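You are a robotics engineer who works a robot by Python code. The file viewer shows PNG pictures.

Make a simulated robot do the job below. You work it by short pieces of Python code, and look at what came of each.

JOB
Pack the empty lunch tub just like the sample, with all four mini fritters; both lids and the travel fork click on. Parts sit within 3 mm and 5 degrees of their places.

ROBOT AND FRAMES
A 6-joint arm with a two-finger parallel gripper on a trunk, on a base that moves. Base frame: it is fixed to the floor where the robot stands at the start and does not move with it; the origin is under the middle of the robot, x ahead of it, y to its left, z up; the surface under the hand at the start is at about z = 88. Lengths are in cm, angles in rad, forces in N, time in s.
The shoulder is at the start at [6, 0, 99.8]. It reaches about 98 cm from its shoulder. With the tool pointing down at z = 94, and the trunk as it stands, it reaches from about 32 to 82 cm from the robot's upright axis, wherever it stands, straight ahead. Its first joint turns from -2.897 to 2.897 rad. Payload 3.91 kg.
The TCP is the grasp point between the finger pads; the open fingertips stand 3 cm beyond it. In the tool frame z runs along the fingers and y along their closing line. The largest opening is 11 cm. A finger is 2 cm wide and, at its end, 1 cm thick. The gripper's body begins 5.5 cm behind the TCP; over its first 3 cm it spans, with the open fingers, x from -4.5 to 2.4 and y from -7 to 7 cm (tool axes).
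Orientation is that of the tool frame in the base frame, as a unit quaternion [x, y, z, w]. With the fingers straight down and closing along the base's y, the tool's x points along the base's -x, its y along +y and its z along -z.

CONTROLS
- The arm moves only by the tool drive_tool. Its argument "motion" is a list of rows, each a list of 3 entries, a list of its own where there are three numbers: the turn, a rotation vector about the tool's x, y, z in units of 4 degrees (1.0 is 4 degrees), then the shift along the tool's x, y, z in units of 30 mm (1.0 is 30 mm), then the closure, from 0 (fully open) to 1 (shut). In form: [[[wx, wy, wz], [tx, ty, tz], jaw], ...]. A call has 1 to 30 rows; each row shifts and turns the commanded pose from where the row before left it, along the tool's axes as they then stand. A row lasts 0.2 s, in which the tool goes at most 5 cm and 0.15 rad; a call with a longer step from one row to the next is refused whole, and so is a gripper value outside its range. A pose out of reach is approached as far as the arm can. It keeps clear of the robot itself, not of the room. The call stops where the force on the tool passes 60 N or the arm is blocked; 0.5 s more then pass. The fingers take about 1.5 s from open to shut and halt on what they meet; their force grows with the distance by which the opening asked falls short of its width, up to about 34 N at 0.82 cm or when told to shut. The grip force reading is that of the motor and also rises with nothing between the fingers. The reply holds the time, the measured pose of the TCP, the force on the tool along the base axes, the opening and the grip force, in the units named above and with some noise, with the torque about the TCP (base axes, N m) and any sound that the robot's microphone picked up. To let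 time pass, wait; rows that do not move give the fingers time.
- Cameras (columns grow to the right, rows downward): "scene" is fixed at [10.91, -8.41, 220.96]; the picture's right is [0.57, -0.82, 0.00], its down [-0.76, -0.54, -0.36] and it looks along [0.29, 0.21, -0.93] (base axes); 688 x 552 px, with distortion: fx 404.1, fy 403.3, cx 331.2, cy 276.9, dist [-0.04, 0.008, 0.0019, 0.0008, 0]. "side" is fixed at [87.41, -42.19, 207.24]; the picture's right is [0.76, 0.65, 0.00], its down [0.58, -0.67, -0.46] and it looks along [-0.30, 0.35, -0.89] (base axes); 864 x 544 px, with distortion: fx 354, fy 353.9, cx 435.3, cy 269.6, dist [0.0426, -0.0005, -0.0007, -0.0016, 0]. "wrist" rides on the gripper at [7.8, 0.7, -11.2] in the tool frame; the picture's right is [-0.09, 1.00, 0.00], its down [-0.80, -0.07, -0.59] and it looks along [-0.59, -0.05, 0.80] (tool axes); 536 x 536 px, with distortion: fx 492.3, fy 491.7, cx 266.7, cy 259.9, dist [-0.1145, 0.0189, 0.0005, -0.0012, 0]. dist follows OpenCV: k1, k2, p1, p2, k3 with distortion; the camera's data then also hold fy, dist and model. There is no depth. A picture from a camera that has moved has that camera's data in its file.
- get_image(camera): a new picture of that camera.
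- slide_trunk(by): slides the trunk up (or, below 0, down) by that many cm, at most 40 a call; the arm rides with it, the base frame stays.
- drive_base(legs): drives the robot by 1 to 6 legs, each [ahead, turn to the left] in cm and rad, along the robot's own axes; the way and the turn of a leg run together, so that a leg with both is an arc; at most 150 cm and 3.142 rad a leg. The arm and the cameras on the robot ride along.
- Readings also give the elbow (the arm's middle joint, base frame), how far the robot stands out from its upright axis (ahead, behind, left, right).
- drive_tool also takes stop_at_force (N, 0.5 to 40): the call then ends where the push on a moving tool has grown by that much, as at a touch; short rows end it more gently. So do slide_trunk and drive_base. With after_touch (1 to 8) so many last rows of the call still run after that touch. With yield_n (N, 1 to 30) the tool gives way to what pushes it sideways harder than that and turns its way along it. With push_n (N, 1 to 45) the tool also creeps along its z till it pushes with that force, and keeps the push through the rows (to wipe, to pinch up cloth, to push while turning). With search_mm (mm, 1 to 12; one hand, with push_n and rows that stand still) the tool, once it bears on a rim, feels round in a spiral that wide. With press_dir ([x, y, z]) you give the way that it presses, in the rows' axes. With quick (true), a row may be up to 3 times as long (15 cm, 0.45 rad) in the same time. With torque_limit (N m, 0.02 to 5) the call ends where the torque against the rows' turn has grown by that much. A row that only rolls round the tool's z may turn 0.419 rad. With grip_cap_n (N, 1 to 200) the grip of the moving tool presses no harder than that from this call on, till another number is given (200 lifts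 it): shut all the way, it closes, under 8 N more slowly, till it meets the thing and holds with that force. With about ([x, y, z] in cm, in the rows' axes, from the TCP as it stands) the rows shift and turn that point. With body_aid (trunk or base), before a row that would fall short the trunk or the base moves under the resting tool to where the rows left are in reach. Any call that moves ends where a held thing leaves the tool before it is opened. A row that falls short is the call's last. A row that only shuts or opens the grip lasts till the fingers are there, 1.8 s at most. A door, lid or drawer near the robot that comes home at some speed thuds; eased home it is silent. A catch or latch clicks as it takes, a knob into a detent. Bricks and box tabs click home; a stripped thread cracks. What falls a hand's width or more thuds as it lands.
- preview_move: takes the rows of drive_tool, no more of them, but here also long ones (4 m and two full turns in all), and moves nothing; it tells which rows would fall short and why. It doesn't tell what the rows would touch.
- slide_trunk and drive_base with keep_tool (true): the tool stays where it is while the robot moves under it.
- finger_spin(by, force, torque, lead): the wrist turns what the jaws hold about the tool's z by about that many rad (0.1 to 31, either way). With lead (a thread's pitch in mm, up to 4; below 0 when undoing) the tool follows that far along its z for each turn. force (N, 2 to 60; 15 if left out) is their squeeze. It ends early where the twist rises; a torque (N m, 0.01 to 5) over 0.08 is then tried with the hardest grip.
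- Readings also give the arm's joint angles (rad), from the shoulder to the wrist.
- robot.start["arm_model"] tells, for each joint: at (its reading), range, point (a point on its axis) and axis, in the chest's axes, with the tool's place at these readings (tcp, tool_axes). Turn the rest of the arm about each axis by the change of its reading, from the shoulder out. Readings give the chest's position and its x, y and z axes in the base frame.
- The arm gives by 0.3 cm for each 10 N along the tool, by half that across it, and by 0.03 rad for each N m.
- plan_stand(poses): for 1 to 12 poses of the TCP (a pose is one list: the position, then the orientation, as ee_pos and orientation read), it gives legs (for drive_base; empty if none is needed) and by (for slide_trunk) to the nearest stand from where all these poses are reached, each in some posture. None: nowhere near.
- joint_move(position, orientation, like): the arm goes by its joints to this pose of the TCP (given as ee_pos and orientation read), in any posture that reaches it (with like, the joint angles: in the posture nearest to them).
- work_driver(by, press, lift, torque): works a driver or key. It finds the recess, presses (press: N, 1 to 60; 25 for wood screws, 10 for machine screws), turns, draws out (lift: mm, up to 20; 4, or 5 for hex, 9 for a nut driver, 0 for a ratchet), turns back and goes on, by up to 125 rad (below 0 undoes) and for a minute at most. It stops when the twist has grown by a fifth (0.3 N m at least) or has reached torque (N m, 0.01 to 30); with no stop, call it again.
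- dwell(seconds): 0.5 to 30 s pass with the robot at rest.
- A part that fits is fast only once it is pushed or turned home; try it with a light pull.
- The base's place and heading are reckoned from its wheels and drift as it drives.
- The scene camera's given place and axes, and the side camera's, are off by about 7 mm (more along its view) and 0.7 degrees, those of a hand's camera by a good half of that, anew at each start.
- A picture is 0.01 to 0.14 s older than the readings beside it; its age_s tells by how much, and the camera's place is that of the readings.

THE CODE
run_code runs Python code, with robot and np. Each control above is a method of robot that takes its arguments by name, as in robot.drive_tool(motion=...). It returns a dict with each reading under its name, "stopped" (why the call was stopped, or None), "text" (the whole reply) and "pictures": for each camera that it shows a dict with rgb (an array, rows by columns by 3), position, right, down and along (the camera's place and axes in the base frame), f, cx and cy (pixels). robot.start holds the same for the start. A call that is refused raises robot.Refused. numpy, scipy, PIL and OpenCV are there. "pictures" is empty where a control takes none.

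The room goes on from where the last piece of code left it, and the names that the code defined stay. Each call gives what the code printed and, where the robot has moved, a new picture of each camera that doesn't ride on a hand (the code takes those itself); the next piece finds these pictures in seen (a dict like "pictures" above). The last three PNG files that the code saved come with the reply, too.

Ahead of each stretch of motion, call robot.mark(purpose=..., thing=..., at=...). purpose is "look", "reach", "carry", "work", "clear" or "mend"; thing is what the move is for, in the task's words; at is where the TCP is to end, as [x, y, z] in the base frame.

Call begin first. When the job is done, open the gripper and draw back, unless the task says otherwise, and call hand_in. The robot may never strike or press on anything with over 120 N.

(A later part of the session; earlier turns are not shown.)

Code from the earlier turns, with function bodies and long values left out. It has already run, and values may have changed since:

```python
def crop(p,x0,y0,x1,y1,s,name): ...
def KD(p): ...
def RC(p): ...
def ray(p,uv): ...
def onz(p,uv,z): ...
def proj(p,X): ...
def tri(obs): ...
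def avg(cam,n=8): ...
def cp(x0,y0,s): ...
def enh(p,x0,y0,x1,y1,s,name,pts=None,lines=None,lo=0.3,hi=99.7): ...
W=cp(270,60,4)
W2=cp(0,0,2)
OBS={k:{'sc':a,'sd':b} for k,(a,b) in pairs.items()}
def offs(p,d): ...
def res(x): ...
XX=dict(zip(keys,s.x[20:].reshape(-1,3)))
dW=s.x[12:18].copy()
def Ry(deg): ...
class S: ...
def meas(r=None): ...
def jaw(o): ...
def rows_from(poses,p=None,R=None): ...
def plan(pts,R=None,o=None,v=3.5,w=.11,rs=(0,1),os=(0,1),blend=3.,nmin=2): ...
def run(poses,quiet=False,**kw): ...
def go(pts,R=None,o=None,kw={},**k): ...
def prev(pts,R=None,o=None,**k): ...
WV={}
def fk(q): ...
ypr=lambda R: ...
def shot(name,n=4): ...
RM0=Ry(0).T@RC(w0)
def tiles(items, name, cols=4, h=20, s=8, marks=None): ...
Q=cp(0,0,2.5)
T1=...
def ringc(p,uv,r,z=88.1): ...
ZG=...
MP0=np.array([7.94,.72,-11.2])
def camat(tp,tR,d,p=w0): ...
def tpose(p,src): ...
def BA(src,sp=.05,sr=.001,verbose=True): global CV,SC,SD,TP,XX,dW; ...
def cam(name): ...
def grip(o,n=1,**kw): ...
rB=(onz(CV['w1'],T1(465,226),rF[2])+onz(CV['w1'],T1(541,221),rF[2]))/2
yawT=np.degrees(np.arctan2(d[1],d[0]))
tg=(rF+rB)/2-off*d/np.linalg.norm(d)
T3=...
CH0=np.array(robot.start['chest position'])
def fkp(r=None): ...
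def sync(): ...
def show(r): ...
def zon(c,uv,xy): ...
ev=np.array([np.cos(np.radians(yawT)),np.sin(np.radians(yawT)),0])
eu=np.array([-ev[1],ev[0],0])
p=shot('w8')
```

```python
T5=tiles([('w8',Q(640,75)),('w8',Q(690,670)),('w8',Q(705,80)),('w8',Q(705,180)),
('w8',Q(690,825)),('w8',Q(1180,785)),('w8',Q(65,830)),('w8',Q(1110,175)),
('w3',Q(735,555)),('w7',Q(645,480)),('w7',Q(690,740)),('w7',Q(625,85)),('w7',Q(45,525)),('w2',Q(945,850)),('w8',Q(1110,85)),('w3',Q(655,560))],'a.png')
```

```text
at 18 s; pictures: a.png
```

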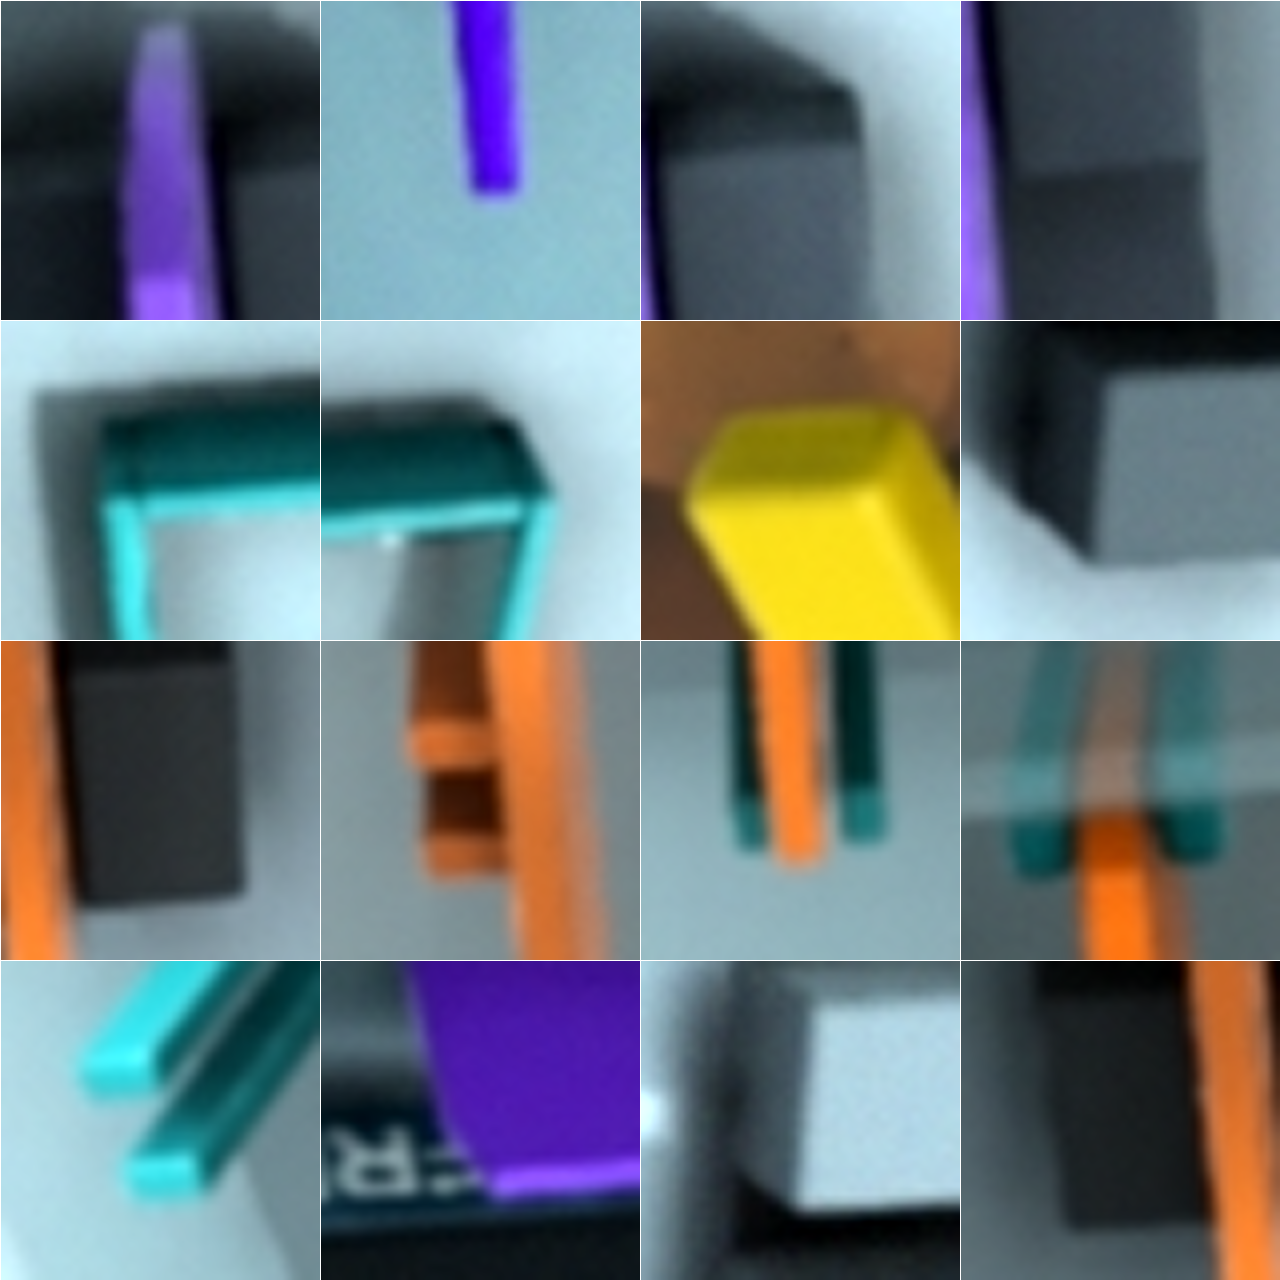

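```python
OBS['ps0']['w8']=T5(857,90); OBS['ps1']['w8']=T5(1205,157); OBS['ps2']['w8']=T5(663,160)
OBS['os1']={'w8':T5(1092,566),'w3':T5(246,894)}
OBS['os2']={'w8':T5(816,1003),'w3':T5(1066,1231)}
OBS['pu_r']={'w8':T5(160,275),'w2':T5(492,1187)}
OBS['pu_l']['w8']=T5(496,197)
OBS['ribE1']['w7']=T5(118,1074);OBS['ribE2']['w7']=T5(164,1177);OBS['ribF1']['w7']=T5(1040,823);OBS['ribF2']['w7']=T5(1191,810)
OBS['ribB2']={'w7':T5(864,815),'w1':T1(541,221)}; ZG[5].append('ribB2')
OBS['ring']['w7']=ringc(WV['w7'],Q(480,209),39,88.4)
OBS['s_forkend']['w8']=T5(795,470)
ZG.append(['ps1','ps2','os1','os2']); ZG[6]+=['pu_r','pu_l']; ZG.append(['ps0','os0'])
BA('fk',verbose=[k for k in OBS if 'w8' in OBS[k] or 'w7' in OBS[k]])
rE=(XX['ribE1']+XX['ribE2'])/2; rO=onz(CV['w7'],T5(458,800),93.2); d=rO-rE
print(rE,rO,np.degrees(np.arctan2(d[1],d[0])),np.linalg.norm(d))
d=XX['pu_l']-XX['pu_r'];print(np.degrees(np.arctan2(d[1],d[0])),np.linalg.norm(d))
for z in(93.4,93.5,93.6): a,b=onz(CV['w7'],T5(1114,868),z),onz(CV['w7'],T5(800,866),z); print(z,a,b,np.linalg.norm(a-b),(a+b)/2)
print(np.linalg.norm(XX['or_f']-XX['or_b']))
```

```text
ring [ 45.162 -14.08    1.819] 1442
fk cost 56.0987499667141 dW [-0.005  0.005  0.005  0.113 -0.452  0.218] [0.929 2.991] mount [  8.163   0.853 -10.757]
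[[ 0.002  0.009 -0.036  0.012 -0.01   0.012]
 [ 0.015 -0.006  0.035  0.012  0.01   0.009]
 [ 0.002  0.002 -0.017 -0.059  0.017  0.005]
 [ 0.022 -0.013  0.032 -0.001  0.003  0.015]
 [-0.011 -0.003 -0.025 -0.043 -0.019 -0.01 ]
 [-0.005  0.011 -0.006 -0.056 -0.016 -0.012]
 [ 0.003 -0.002  0.001  0.016  0.03   0.004]
 [ 0.009 -0.004  0.007  0.081  0.032 -0.012]
 [-0.005 -0.011 -0.004  0.031 -0.084 -0.008]]
s_forkend [68.763 28.134 95.105] {'sc': [-0.3, 0.5], 'sd': [-0.0, 0.3], 'w8': [-0.1, 0.1]}
pu_l [56.238 23.558 93.731] {'sc': [0.5, -0.0], 'sd': [0.2, -0.9], 'w8': [0.0, -0.0]}
ring [ 45.26  -13.911  88.535] {'sc': [0.1, -0.1], 'sd': [0.1, -0.2], 'w0': [-0.1, 0.1], 'w1': [-0.2, -0.0], 'w5': [-0.1, -0.1], 'w6': [0.1, 0.1], 'w7': [0.1, -0.0]}
ribF1 [ 41.746 -11.836  93.025] {'w0': [0.3, 0.5], 'w1': [-0.3, -0.4], 'w2': [0.2, 0.1], 'w5': [0.1, -0.1], 'w7': [-0.1, 0.0]}
ribF2 [ 41.595 -11.144  93.011] {'w0': [0.4, 0.7], 'w1': [-0.2, -0.4], 'w2': [-0.0, -0.4], 'w5': [-0.0, 0.1], 'w7': [0.0, 0.2]}
ribE1 [ 50.27  -21.281  93.037] {'w0': [-0.1, -0.9], 'w1': [-0.2, 0.4], 'w5': [-0.0, 0.0], 'w7': [0.2, -0.0]}
ribE2 [ 50.971 -21.128  93.019] {'w0': [0.2, 0.0], 'w1': [-0.2, -0.1], 'w5': [0.1, -0.0], 'w7': [-0.0, 0.1]}
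ps0 [57.222 13.101 87.839] {'w3': [0.2, 0.2], 'w2': [0.1, -0.2], 'w8': [-0.0, -0.2]}
ps1 [56.79  14.997 89.28 ] {'w3': [-0.2, 0.2], 'w2': [0.1, 0.1], 'w8': [0.2, 0.1]}
ps2 [58.356 13.387 89.316] {'w3': [0.3, 0.3], 'w2': [-0.1, -0.3], 'w8': [0.0, -0.2]}
os1 [49.668 14.243 89.324] {'w8': [-0.1, 0.0], 'w3': [-0.0, -0.1]}
os2 [50.337 11.484 89.33 ] {'w8': [-0.1, 0.1], 'w3': [-0.1, -0.2]}
pu_r [58.772 13.016 93.738] {'w8': [-0.0, -0.1], 'w2': [0.3, -0.0]}
ribB2 [54.109 -8.117 93.025] {'w7': [-0.0, -0.1], 'w1': [0.0, 0.2]}
[ 50.621 -21.204  93.028] [ 48.08  -10.413  93.2  ] 103.24893960793595 11.08786208686255
103.51540681497592 10.842946215660358
93.4 [ 41.815 -11.467  93.4  ] [54.28  -8.515 93.4  ] 12.809337970390972 [48.047 -9.991 93.4  ]
93.5 [ 41.793 -11.467  93.5  ] [54.191 -8.532 93.5  ] 12.741341316156381 [47.992 -9.999 93.5  ]
93.6 [ 41.771 -11.468  93.6  ] [54.103 -8.548 93.6  ] 12.6733446619218 [ 47.937 -10.008  93.6  ]
12.58723957696023
at 18 s; pictures: none, as the robot has not moved
```

```python
pc=(XX['pu_l']+XX['pu_r'])/2; g=pc-1.3*eu+[.03,.03,0]
r=go([[g[0],g[1],98],[g[0],g[1],94.4]],Ry(103.45),o=2.5,v=2.5)
r=grip(0)
p=shot('w9'); enh(p,0,0,536,400,2,'a.png',pts=[proj(cam('w9'),XX[k]) for k in ['pu_r','ps1','ps2','ps0']])
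tp,tR=fkp(); INH={k:tR.T@(XX[k]-tp) for k in ['pu_r','pu_l']}; print(INH)
off=-(INH['pu_r'][0]+INH['pu_l'][0])/2
tg=np.array([49.33,-15.81,0])-off*eu; print(tg)
if .1<r['opening']<.4:
    robot.mark(purpose='carry',thing='purple divider',at=[tg[0],tg[1],94.4])
    r=go([[g[0],g[1],103],[tg[0],tg[1],103],[tg[0],tg[1],100.5]],Ry(103.45),blend=3.5,v=3)
    p=shot('w10'); enh(p,0,0,536,400,2.5,'b.png',pts=[proj(cam('w10'),XX[k]) for k in ['ribE1','ribE2','ribF1','ribF2','ribB2','ring']])
```

```text
t 19.8 fk [57.96 17.16 94.31] ypr [103.6    0.02   0.14] meas [58.0, 17.14, 94.28] F [-0.4, 0.5, -0.3] T [-0.05, -0.01, 0.02] open 2.52 gf 0.0 stop None | err [ 0.12  0.11 -0.09]
t 20.8 fk [57.91 17.14 94.32] ypr [103.6    0.02   0.25] meas [57.97, 17.13, 94.27] F [-0.4, 0.3, -0.3] T [-0.01, 0.04, 0.02] open 0.18 gf 34.6 stop None | err [ 0.07  0.09 -0.08]
    mean force [-0.41, -0.03, 0.13]
w9 mount [  7.749   0.728 -11.201] cam ypr [103.593   0.029   0.29 ]
{'pu_r': array([4.212, 0.127, 0.586]), 'pu_l': array([-6.631,  0.111,  0.589])}
[ 49.613 -16.986   0.   ]
t 24.6 fk [ 49.52 -16.83 100.54] ypr [103.69   0.08   0.16] meas [49.48, -16.79, 100.54] F [0.2, -1.6, -0.4] T [0.01, -0.03, 0.01] open 0.18 gf 34.0 stop None | err [-0.1   0.16  0.04]
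w10 mount [  7.805   0.676 -11.071] cam ypr [103.626  -0.05    0.099]
at 25 s; pictures: scene, side, a.png, b.png
```

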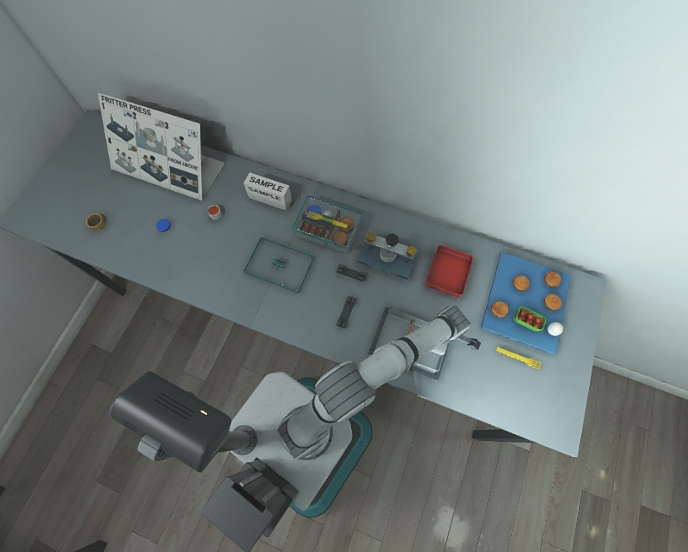

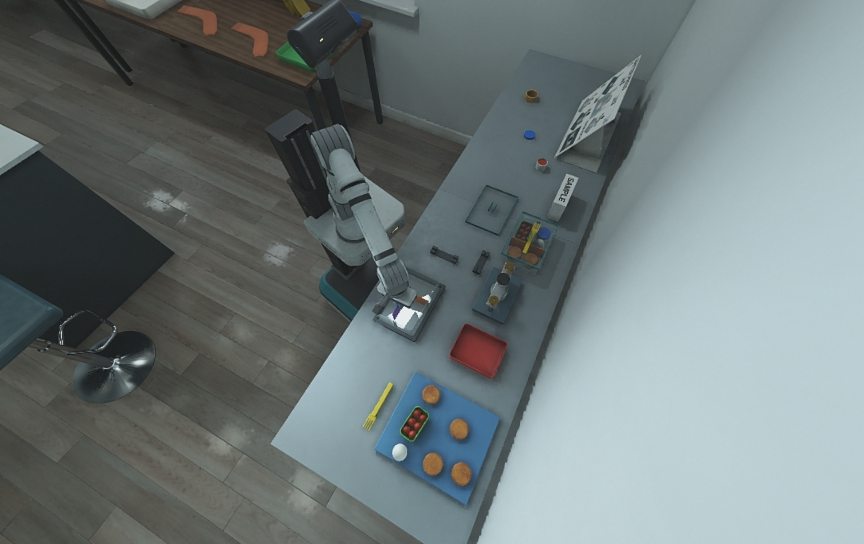

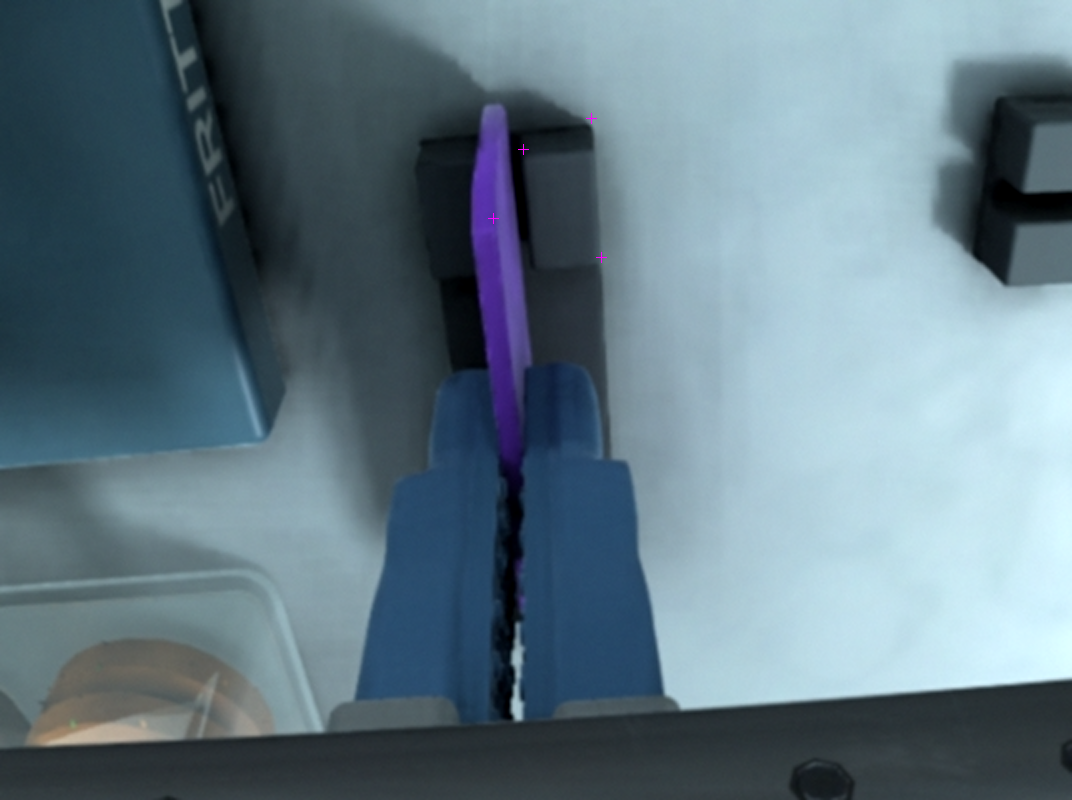

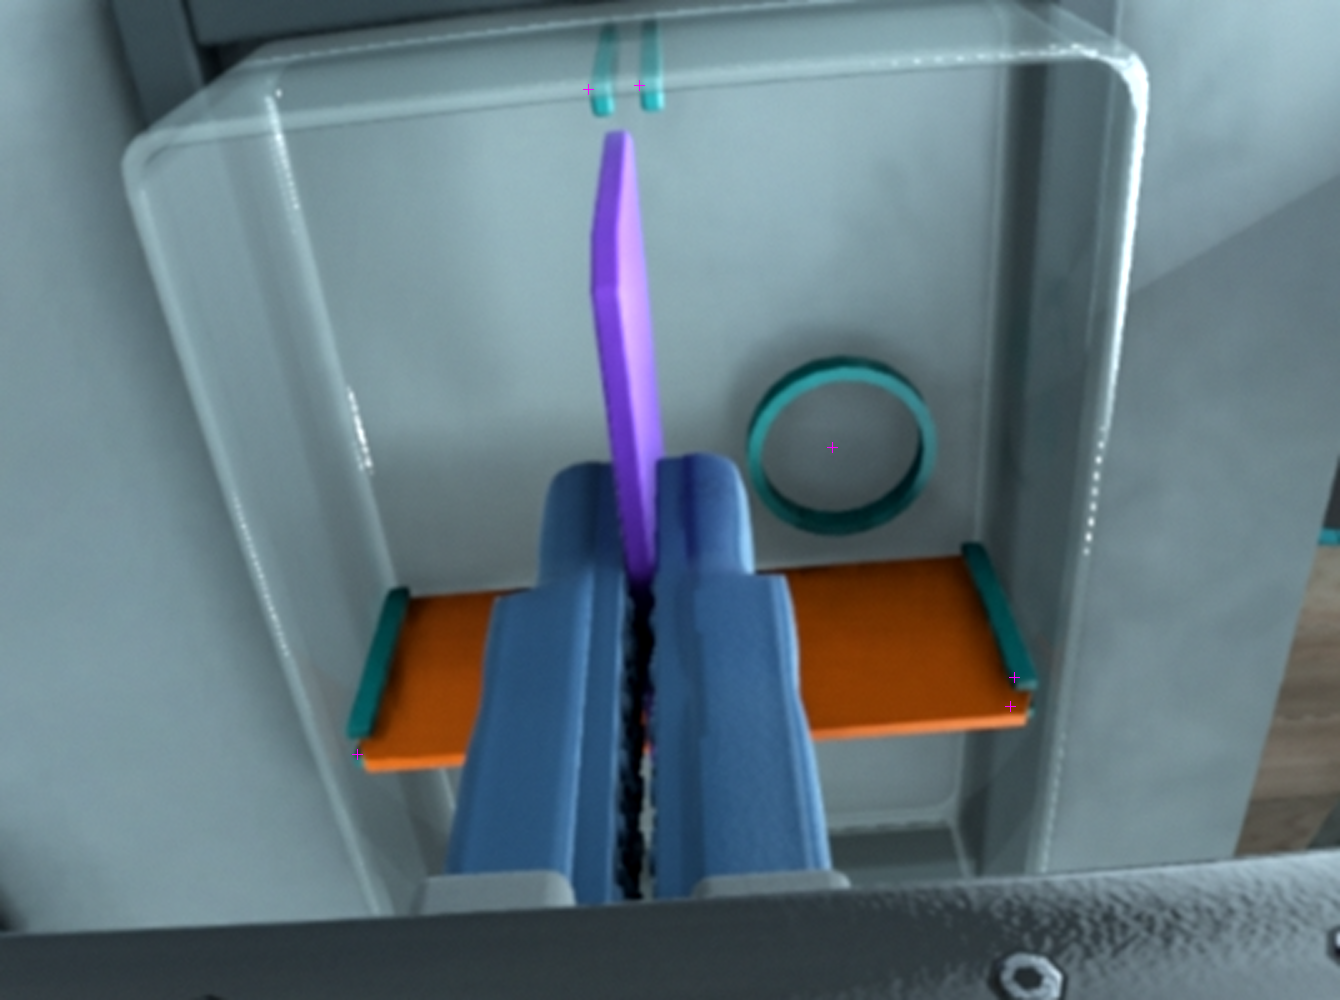

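```python
T6=tiles([('w10',Q(625,105)),('w10',Q(605,275)),('w10',Q(370,740)),('w10',Q(1015,700)),('w9',W2(484,220)),('w9',W2(565,145)),('w9',W2(565,260)),('w9',W2(1020,255))],'a.png')
```

```text
at 25 s; pictures: a.png
```

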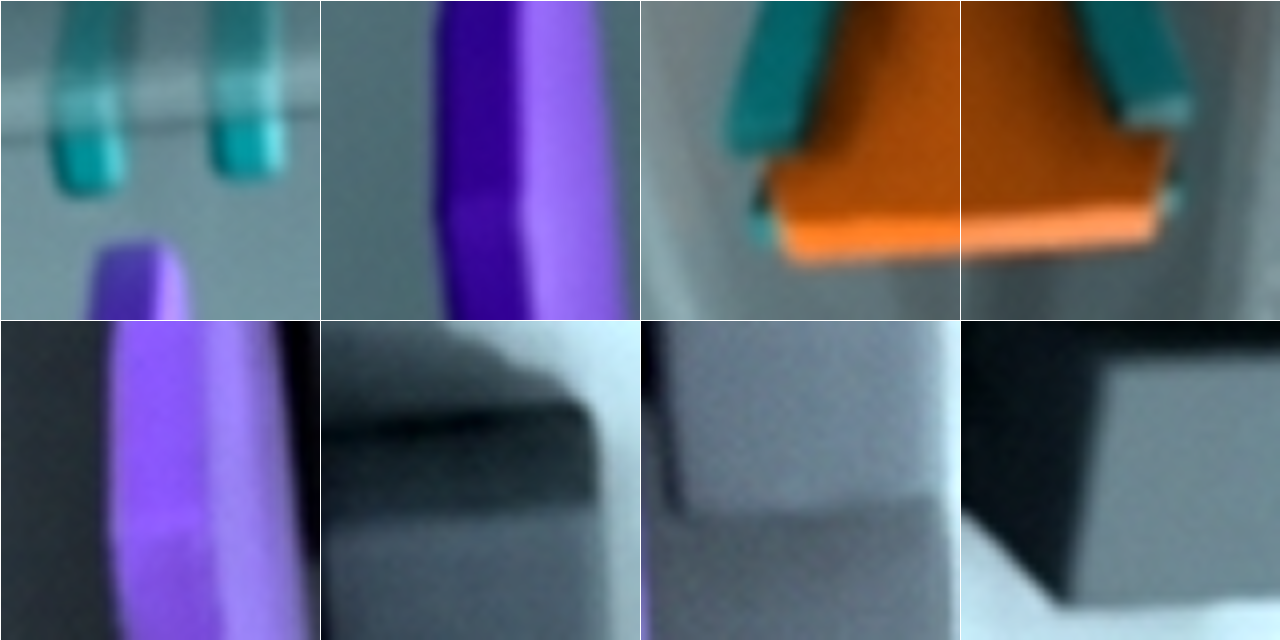

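```python
OBS['ribB1']={'w1':T1(465,226),'w10':T6(765,143)}; ZG[5].append('ribB1')
OBS['ribE2']['w10']=T6(88,141);OBS['ribE1']['w10']=T6(248,126);OBS['ribF1']['w10']=T6(1157,114);OBS['ring']['w10']=ringc(WV['w10'],Q(842,446),35,88.4)
OBS['ps0']['w9']=T6(590,400);OBS['ps1']['w9']=T6(940,497);OBS['os1']['w9']=T6(1066,607)
OBS['oi_f']={'w7':T5(1114,868),'w10':T6(1156,223)};OBS['oi_b']={'w7':T5(800,866),'w10':T6(786,244)};ZG.append(['oi_f','oi_b'])
def tpose(p,src):
    if src=='fk' and 'r' in p: return fkp(p['r'])
    if src=='meas': return p['tp'],RC(p)@RM0.T
    if src=='fk': a,b=fk(p['q']); return a+[0,0,99.78],b
    if src=='cam': R=RC(p)@RM0.T; return p['position']-R@MP0,R
BA('cam',sp=.07,verbose=False);BA('meas',sp=.07,verbose=False)
BA('fk',sp=.07,verbose=[k for k in OBS if 'w10' in OBS[k]])
tp,tR=TP['w10'];print(tp,ypr(tR))
rE=(XX['ribE1']+XX['ribE2'])/2; rO=onz(CV['w7'],T5(465,800),XX['oi_f'][2]-.3); oc=(XX['oi_f']+XX['oi_b'])/2
for q in(rE,rO,oc): print(tR.T@(q-tp))
cm=camat(np.zeros(3),np.eye(3),dW)
for z in (.55,.65,.75): print('inhand',onz(cm,T6(477,202),z),onz(cm,T3(1120,190),z+.05))
print('bottom',onz(cm,T6(135,241),5.55),onz(cm,T3(152,198),5.6))
tp5,tR5=TP['w6']; print('orange case slot',tR5.T@((XX['ribF1']+XX['ribF2'])/2-tp5))
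```

```text
ring [ 45.074 -13.68    1.805] 1361
cam cost 68.92362379193834 dW [-0.004  0.005  0.004  0.132 -0.44   0.152] [0.934 2.99 ] mount [  8.191   0.875 -10.817]
[[ 0.009  0.02  -0.027 -0.009  0.03   0.021]
 [ 0.023  0.     0.008  0.005  0.007  0.001]
 [-0.025 -0.006 -0.016  0.011 -0.059 -0.012]
 [ 0.037 -0.006  0.036 -0.054  0.112  0.115]
 [-0.008 -0.007 -0.014 -0.09  -0.007 -0.022]
 [-0.001  0.006  0.028 -0.073  0.04  -0.021]
 [ 0.003 -0.001  0.     0.011  0.071 -0.002]
 [ 0.007 -0.006  0.002  0.112  0.114 -0.01 ]
 [-0.004 -0.008 -0.008  0.096 -0.144  0.003]
 [-0.002 -0.     0.003 -0.043 -0.227 -0.032]
 [ 0.003 -0.006 -0.013  0.068 -0.141  0.017]]
meas cost 64.8910663396729 dW [-0.004  0.004  0.005  0.138 -0.44   0.189] [0.931 2.99 ] mount [  8.168   0.879 -10.787]
[[ 0.015  0.01  -0.024  0.008  0.048  0.065]
 [ 0.021  0.017  0.009 -0.066  0.019 -0.073]
 [-0.019 -0.001 -0.023 -0.11  -0.059 -0.021]
 [ 0.042 -0.002  0.033 -0.019  0.066  0.022]
 [-0.017 -0.019 -0.015 -0.045  0.027  0.059]
 [ 0.     0.004  0.029 -0.002  0.008 -0.04 ]
 [ 0.002 -0.002  0.001  0.03   0.048  0.007]
 [-0.002 -0.013  0.001  0.188  0.004  0.084]
 [-0.002  0.    -0.01  -0.002 -0.068  0.009]
 [-0.001 -0.002  0.003 -0.002 -0.069 -0.034]
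 [-0.002 -0.007 -0.013  0.159 -0.062 -0.051]]
fk cost 60.19980111946046 dW [-0.005  0.005  0.005  0.133 -0.465  0.187] [0.932 2.991] mount [  8.191   0.876 -10.773]
[[ 0.01   0.015 -0.026  0.008  0.025  0.024]
 [ 0.019 -0.004  0.043  0.004  0.038  0.004]
 [-0.    -0.    -0.022 -0.076  0.012  0.036]
 [ 0.024 -0.012  0.036 -0.027  0.01   0.034]
 [-0.013 -0.006 -0.024 -0.06  -0.032 -0.002]
 [-0.005  0.007  0.001 -0.077 -0.001 -0.002]
 [ 0.002 -0.001  0.001  0.019  0.033  0.004]
 [ 0.004 -0.004  0.013  0.07   0.048 -0.005]
 [-0.004 -0.005 -0.004  0.03  -0.085  0.006]
 [-0.001 -0.003  0.001  0.002 -0.067 -0.049]
 [ 0.001 -0.007 -0.021  0.14  -0.023 -0.06 ]]
ring [ 45.264 -13.911  88.516] {'sc': [0.1, -0.0], 'sd': [0.1, -0.2], 'w0': [-0.5, 0.0], 'w1': [-0.4, -0.1], 'w5': [-0.0, -0.2], 'w6': [0.1, 0.0], 'w7': [0.2, 0.0], 'w10': [-0.1, 0.2]}
ribF1 [ 41.708 -11.828  93.13 ] {'w0': [0.5, 0.6], 'w1': [-0.2, -0.4], 'w2': [0.1, 0.0], 'w5': [0.1, -0.1], 'w7': [-0.1, -0.1], 'w10': [-0.3, -0.1]}
ribE1 [ 50.232 -21.252  93.114] {'w0': [-0.0, -0.9], 'w1': [-0.1, 0.4], 'w5': [-0.0, 0.1], 'w7': [0.1, 0.1], 'w10': [0.1, -0.0]}
ribE2 [ 50.918 -21.09   93.113] {'w0': [0.5, 0.0], 'w1': [-0.1, -0.2], 'w5': [0.1, 0.0], 'w7': [-0.1, 0.1], 'w10': [0.1, -0.1]}
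ribB1 [54.213 -8.799 93.112] {'w1': [0.1, 0.2], 'w10': [0.1, -0.1]}
oi_f [ 41.73  -11.464  93.727] {'w7': [-0.0, -0.0], 'w10': [-0.0, 0.1]}
oi_b [53.98  -8.559 93.735] {'w7': [-0.0, -0.1], 'w10': [-0.1, 0.0]}
[ 49.657 -16.851 100.479] [103.668   0.078   0.15 ]
[4.404 0.11  7.373]
[-6.701  0.117  7.043]
[-7.081  0.117  6.739]
inhand [ 4.1   -0.013  0.55 ] [ 4.118 -0.003  0.6  ]
inhand [ 4.064 -0.02   0.65 ] [ 4.082 -0.011  0.7  ]
inhand [ 4.028 -0.028  0.75 ] [ 4.046 -0.019  0.8  ]
bottom [4.378 0.009 5.55 ] [4.409 0.015 5.6  ]
orange case slot [ 4.237 -0.008  1.215]
at 25 s; pictures: none, as the robot has not moved
```

```python
r=go([[49.47,-17.16,99.8]],v=.5)
p=shot('w11'); 
T7=tiles([('w11',Q(625,115)),('w5',Q(625,115)),('w11',Q(365,755)),('w11',Q(1015,715))],'a.png')
```

```text
t 25.6 fk [ 49.41 -17.09  99.83] ypr [103.69   0.04   0.19] meas [49.4, -17.08, 99.81] F [0.2, -0.3, -0.2] T [0.02, -0.01, 0.01] open 0.18 gf 34.1 stop None | err [-0.06  0.07  0.03]
w11 mount [  7.758   0.788 -11.131] cam ypr [103.61    0.021   0.086]
at 26 s; pictures: scene, side, a.png
```

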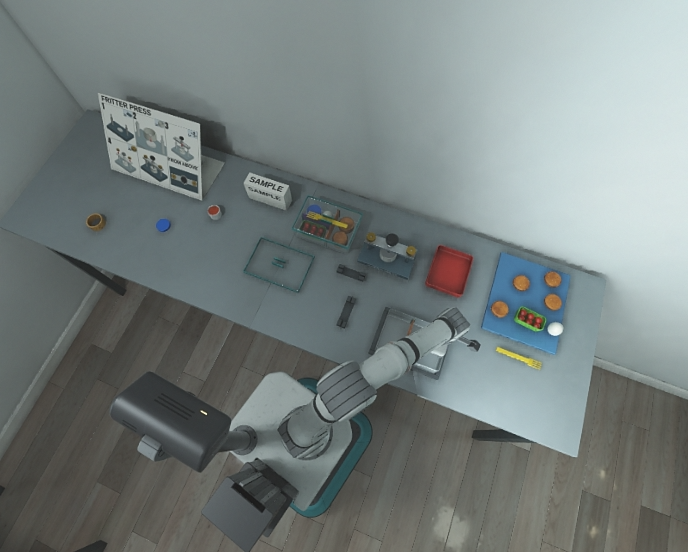

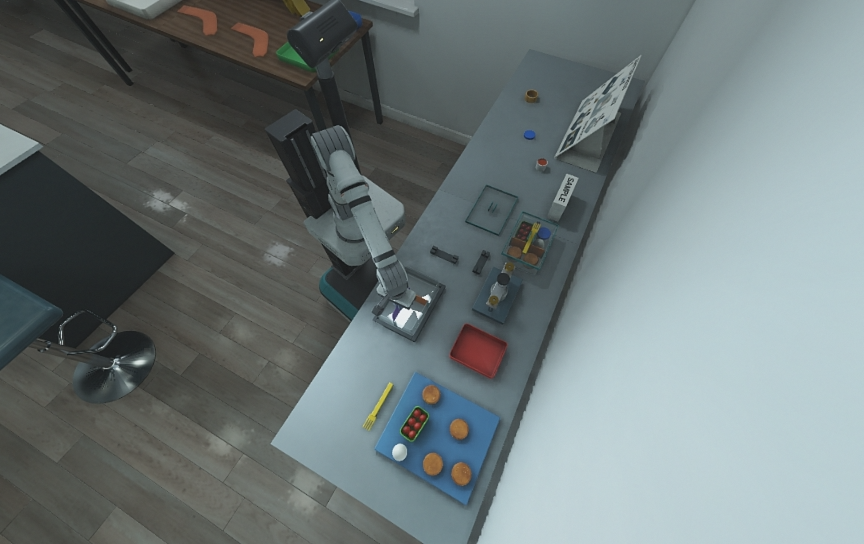

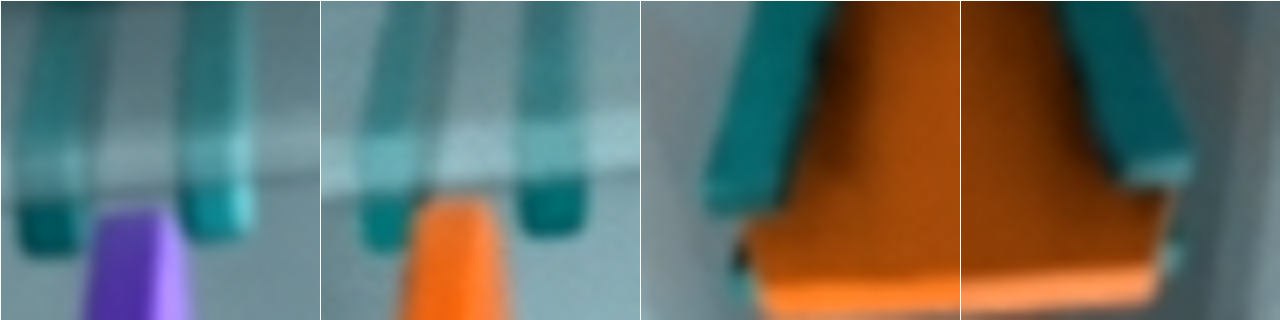

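```python
def down(xy,z,F=6,v=.6,via=None):
    R=S.R.copy(); r=go(([via] if via is not None else [])+[[xy[0],xy[1],z]],v=v,blend=.2,kw=dict(stop_at_force=F))
    if r['stopped']: S.p=np.array([xy[0],xy[1],fkp()[0][2]-.05]); S.R=R
    return r
r=down([49.51,-17.12],93.6,via=[49.51,-17.12,99.6])
p=shot('w12'); enh(p,0,0,536,400,2,'a.png')
```

```text
t 28.8 fk [ 49.52 -17.13  94.28] ypr [103.6    0.06   0.14] meas [49.52, -17.13, 94.31] F [0.4, -0.3, 1.5] T [-0.01, 0.01, -0.01] open 0.18 gf 33.9 stop stopped in row 12: the force on the tool changed by as much as was asked; the commanded pose now lies on the row's line, as far along as the tool got | err [ 0.01 -0.01  0.68]
    stopped in row 12 the force on the tool changed by as much as was asked; the commanded pose now lies on the row's line, as far along as the tool got
w12 mount [  7.722   0.851 -11.101] cam ypr [103.576   0.015   0.197]
at 29 s; pictures: scene, side, a.png
```

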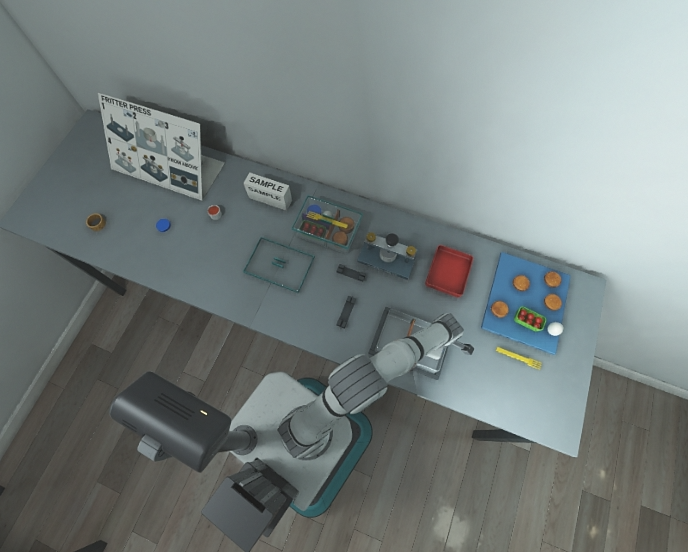

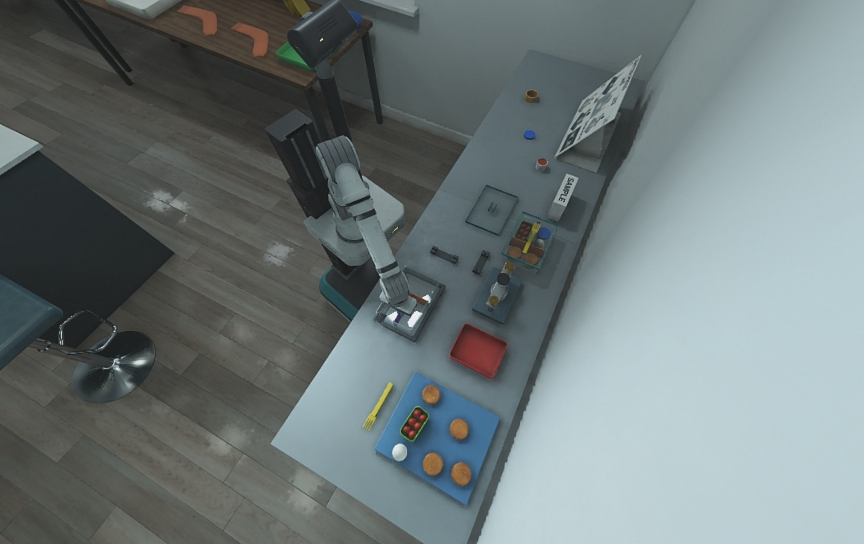

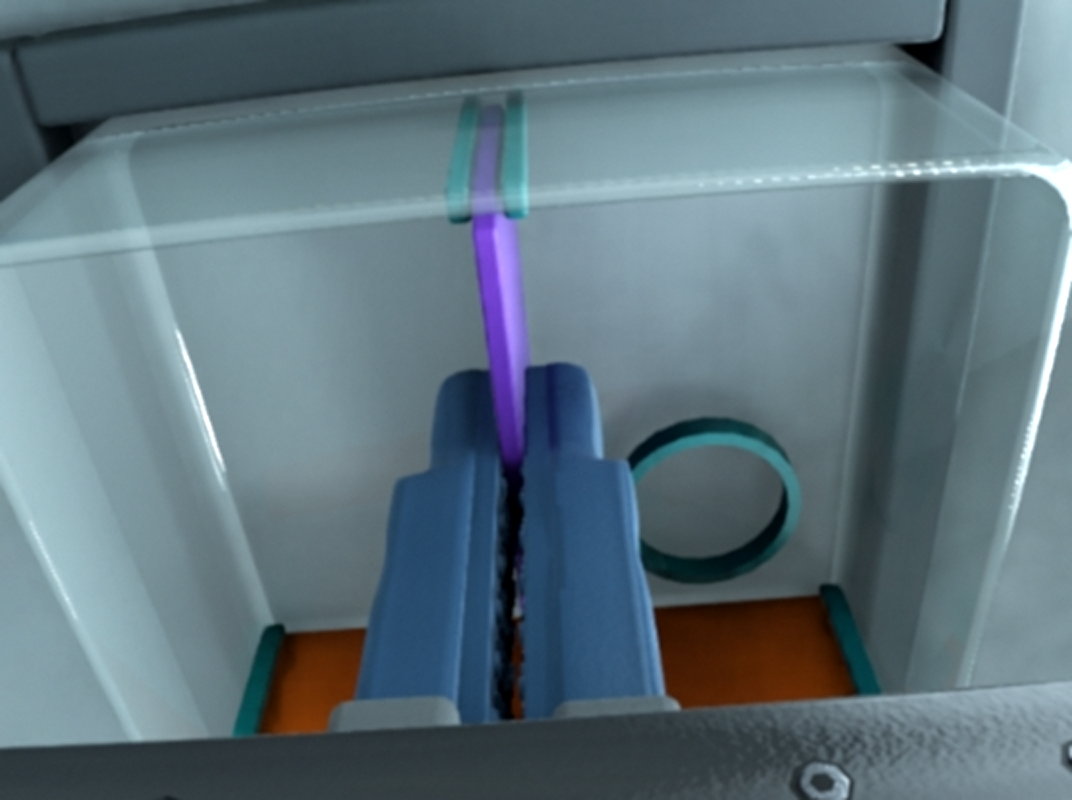

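```python
robot.mark(purpose='clear',thing='purple divider',at=[49.5,-17.1,101])
r=grip(2.5)
r=go([[49.51,-17.12,101.5]],o=4.5)
p=shot('w13'); enh(p,0,0,536,400,2,'a.png')
robot.mark(purpose='look',thing='sample',at=[67,28.5,107])
r=go([[51,-10,106],[57,12,107],[67,28.5,107]],Ry(100),o=11,v=4.2,blend=8)
p=shot('s1',8); enh(p,0,0,536,400,2.5,'b.png')
```

```text
t 29.5 fk [ 49.52 -17.13  94.29] ypr [103.6    0.06   0.14] meas [49.53, -17.13, 94.28] F [-0.2, 1.1, 0.7] T [0.0, -0.02, -0.01] open 2.5 gf 0.1 stop None | err [ 0.01 -0.01  0.06]
    mean force [-0.13, 0.15, 0.11]
t 30.8 fk [ 49.51 -17.18 101.7 ] ypr [103.63   0.08   0.16] meas [49.46, -17.24, 101.57] F [-0.4, -0.7, 0.3] T [0.03, 0.01, 0.05] open 4.49 gf 0.1 stop None | err [-0.   -0.06  0.2 ]
w13 mount [  7.712   0.808 -11.221] cam ypr [103.541   0.016   0.16 ]
t 34.1 fk [ 66.84  28.5  107.12] ypr [99.99  0.03  0.08] meas [66.82, 28.54, 107.21] F [-0.5, 0.7, 0.0] T [-0.01, -0.02, 0.0] open 11.01 gf 0.2 stop None | err [-0.16 -0.    0.12]
s1 mount [  7.834   0.742 -11.069] cam ypr [100.023   0.051  -0.058]
at 34 s; pictures: scene, side, a.png, b.png
```

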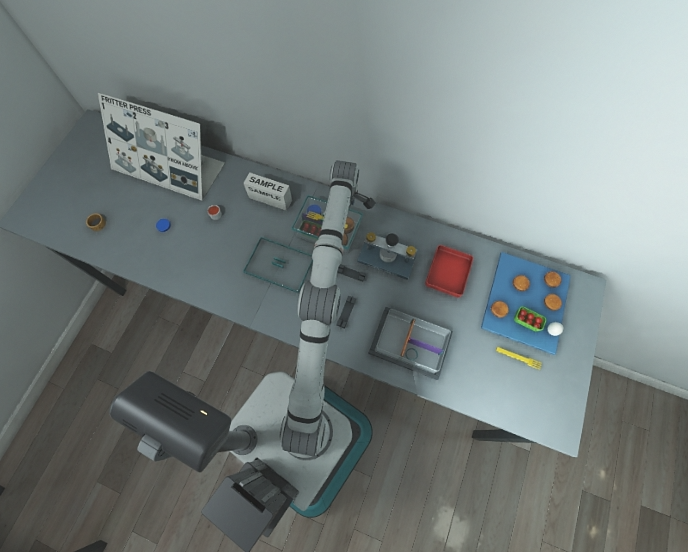

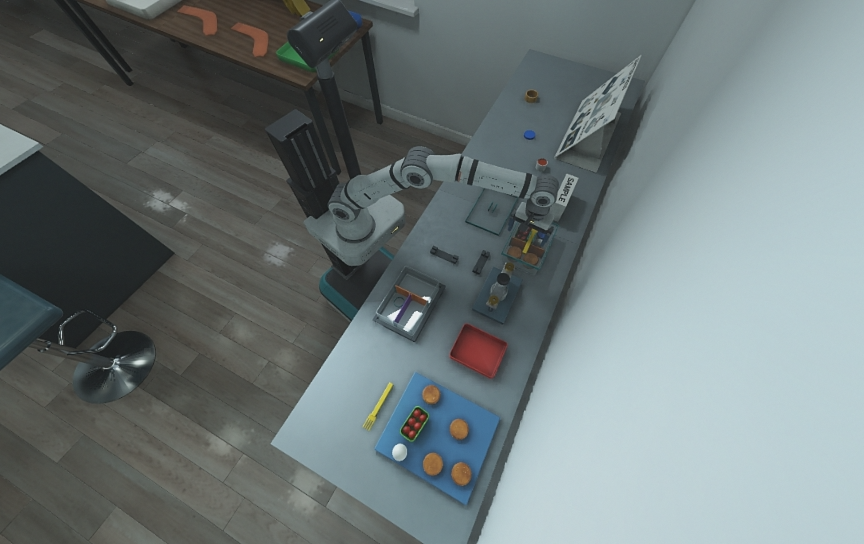

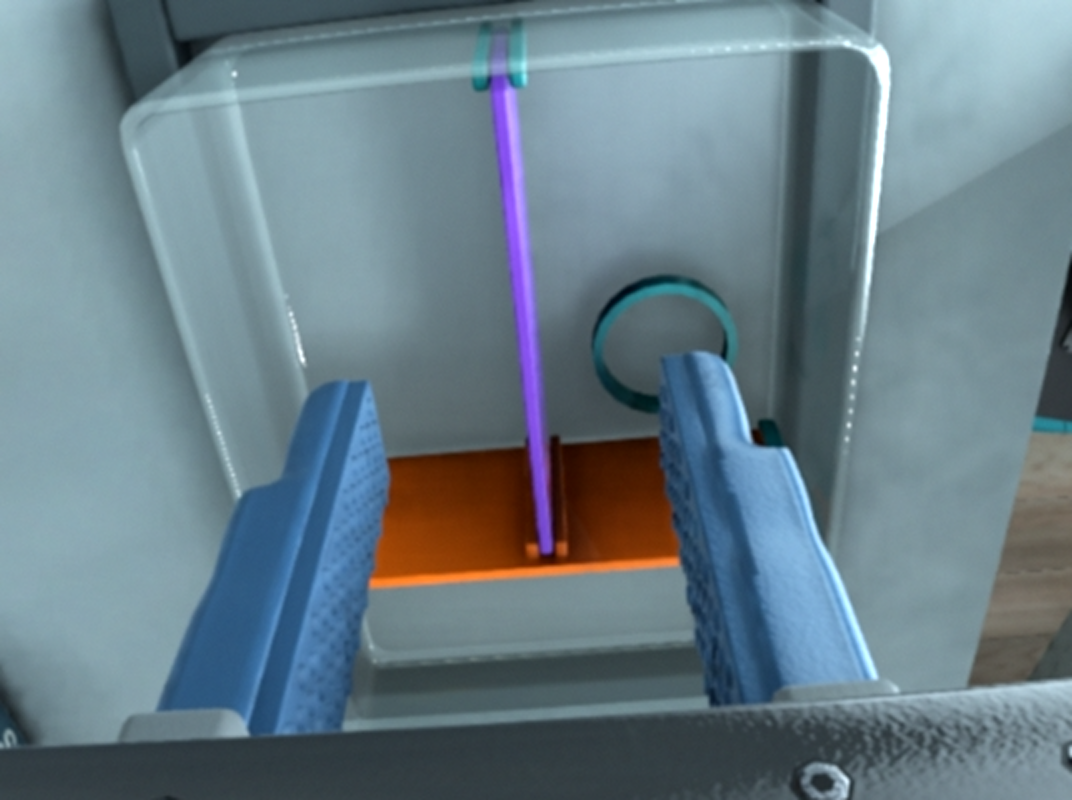

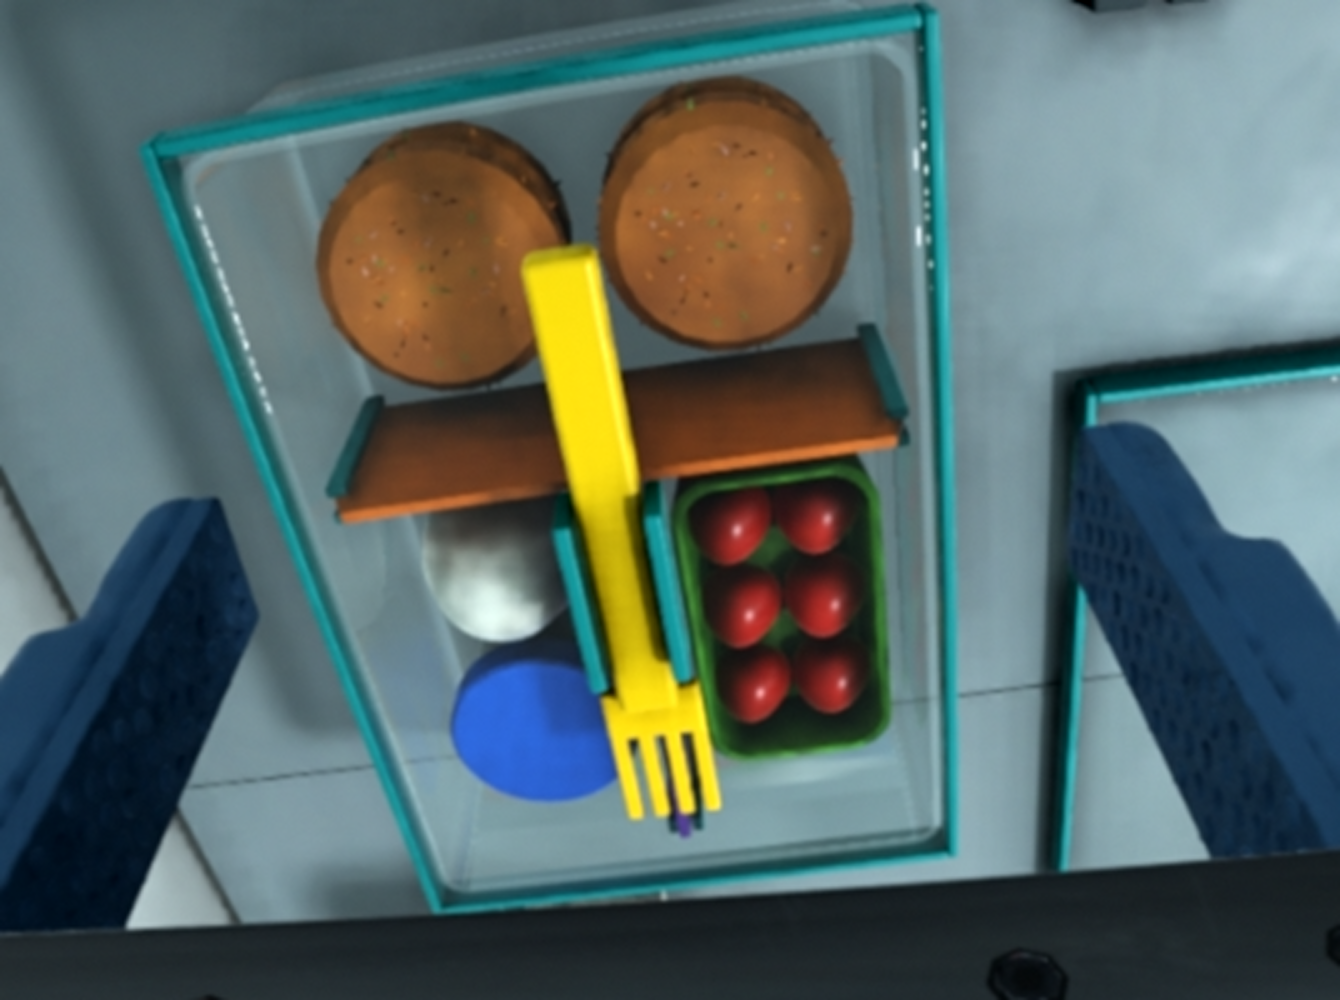

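```python
robot.mark(purpose='look',thing='sample',at=[60.5,35,107.5])
r=go([[60.5,35,107.5]],Ry(20),w=.14)
p=shot('s2',8); enh(p,0,0,536,400,2.5,'b.png')
```

```text
t 36.9 fk [ 60.5   34.99 107.69] ypr [19.83  0.08 -0.02] meas [60.51, 35.0, 107.76] F [-0.1, -0.3, -0.2] T [-0.04, 0.04, -0.01] open 11.01 gf 0.0 stop None | err [-0.   -0.01  0.19]
s2 mount [  8.008   0.92  -11.064] cam ypr [19.847  0.043 -0.041]
at 37 s; pictures: scene, side, b.png
```

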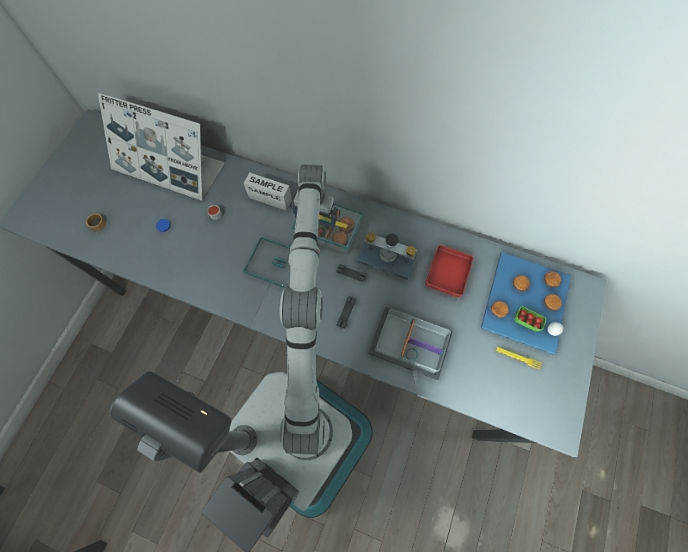

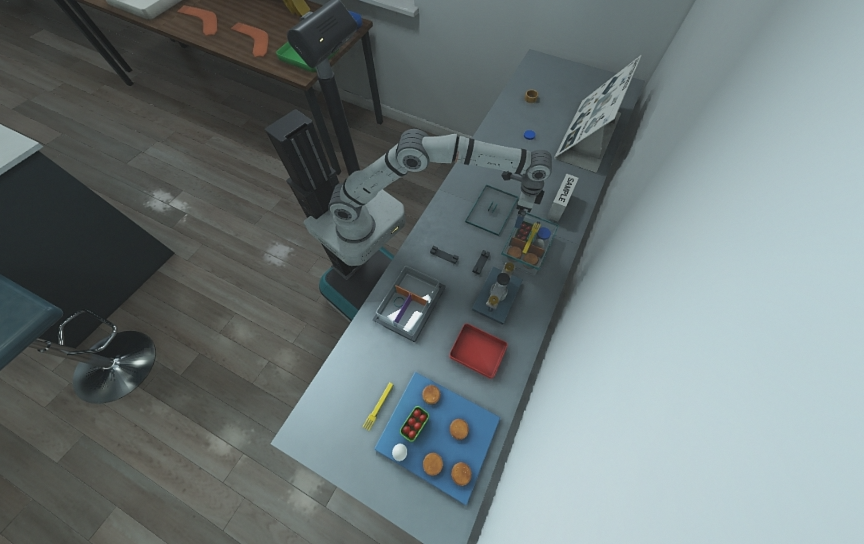

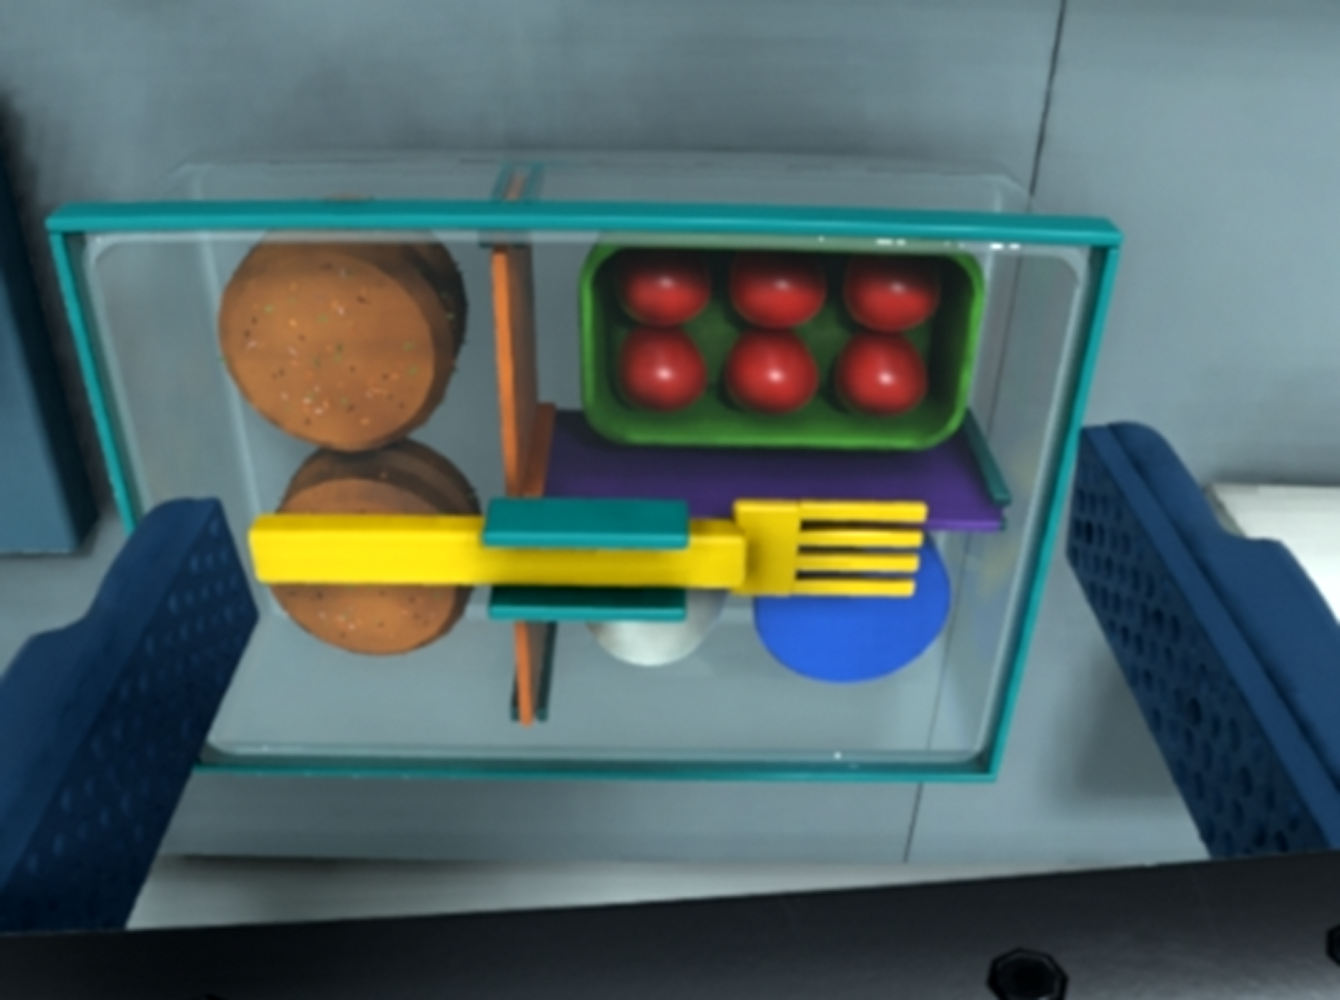

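```python
T8=tiles([('s1',Q(160,160)),('s1',Q(915,30)),('s1',Q(940,845)),('s1',Q(450,895)),
('s1',Q(562,270)),('s1',Q(610,505)),('s1',Q(625,700)),('s1',Q(675,805)),
('s1',Q(355,505)),('s1',Q(885,425)),('s1',Q(680,690)),('s1',Q(1095,400)),('s1',Q(725,160)),('s1',Q(385,260)),('s1',Q(660,505)),('s1',Q(570,515))],'a.png')
T9=tiles([('s2',Q(75,225)),('s2',Q(1100,240)),('s2',Q(985,765)),('s2',Q(275,550)),
('s2',Q(505,525)),('s2',Q(505,605)),('s2',Q(710,530)),('s2',Q(710,590)),
('s2',Q(905,550)),('s2',Q(530,705)),('s2',Q(505,240)),('s2',Q(990,510)),('s2',Q(320,395)),('s2',Q(360,620))],'b.png')
```

```text
at 37 s; pictures: a.png, b.png
```

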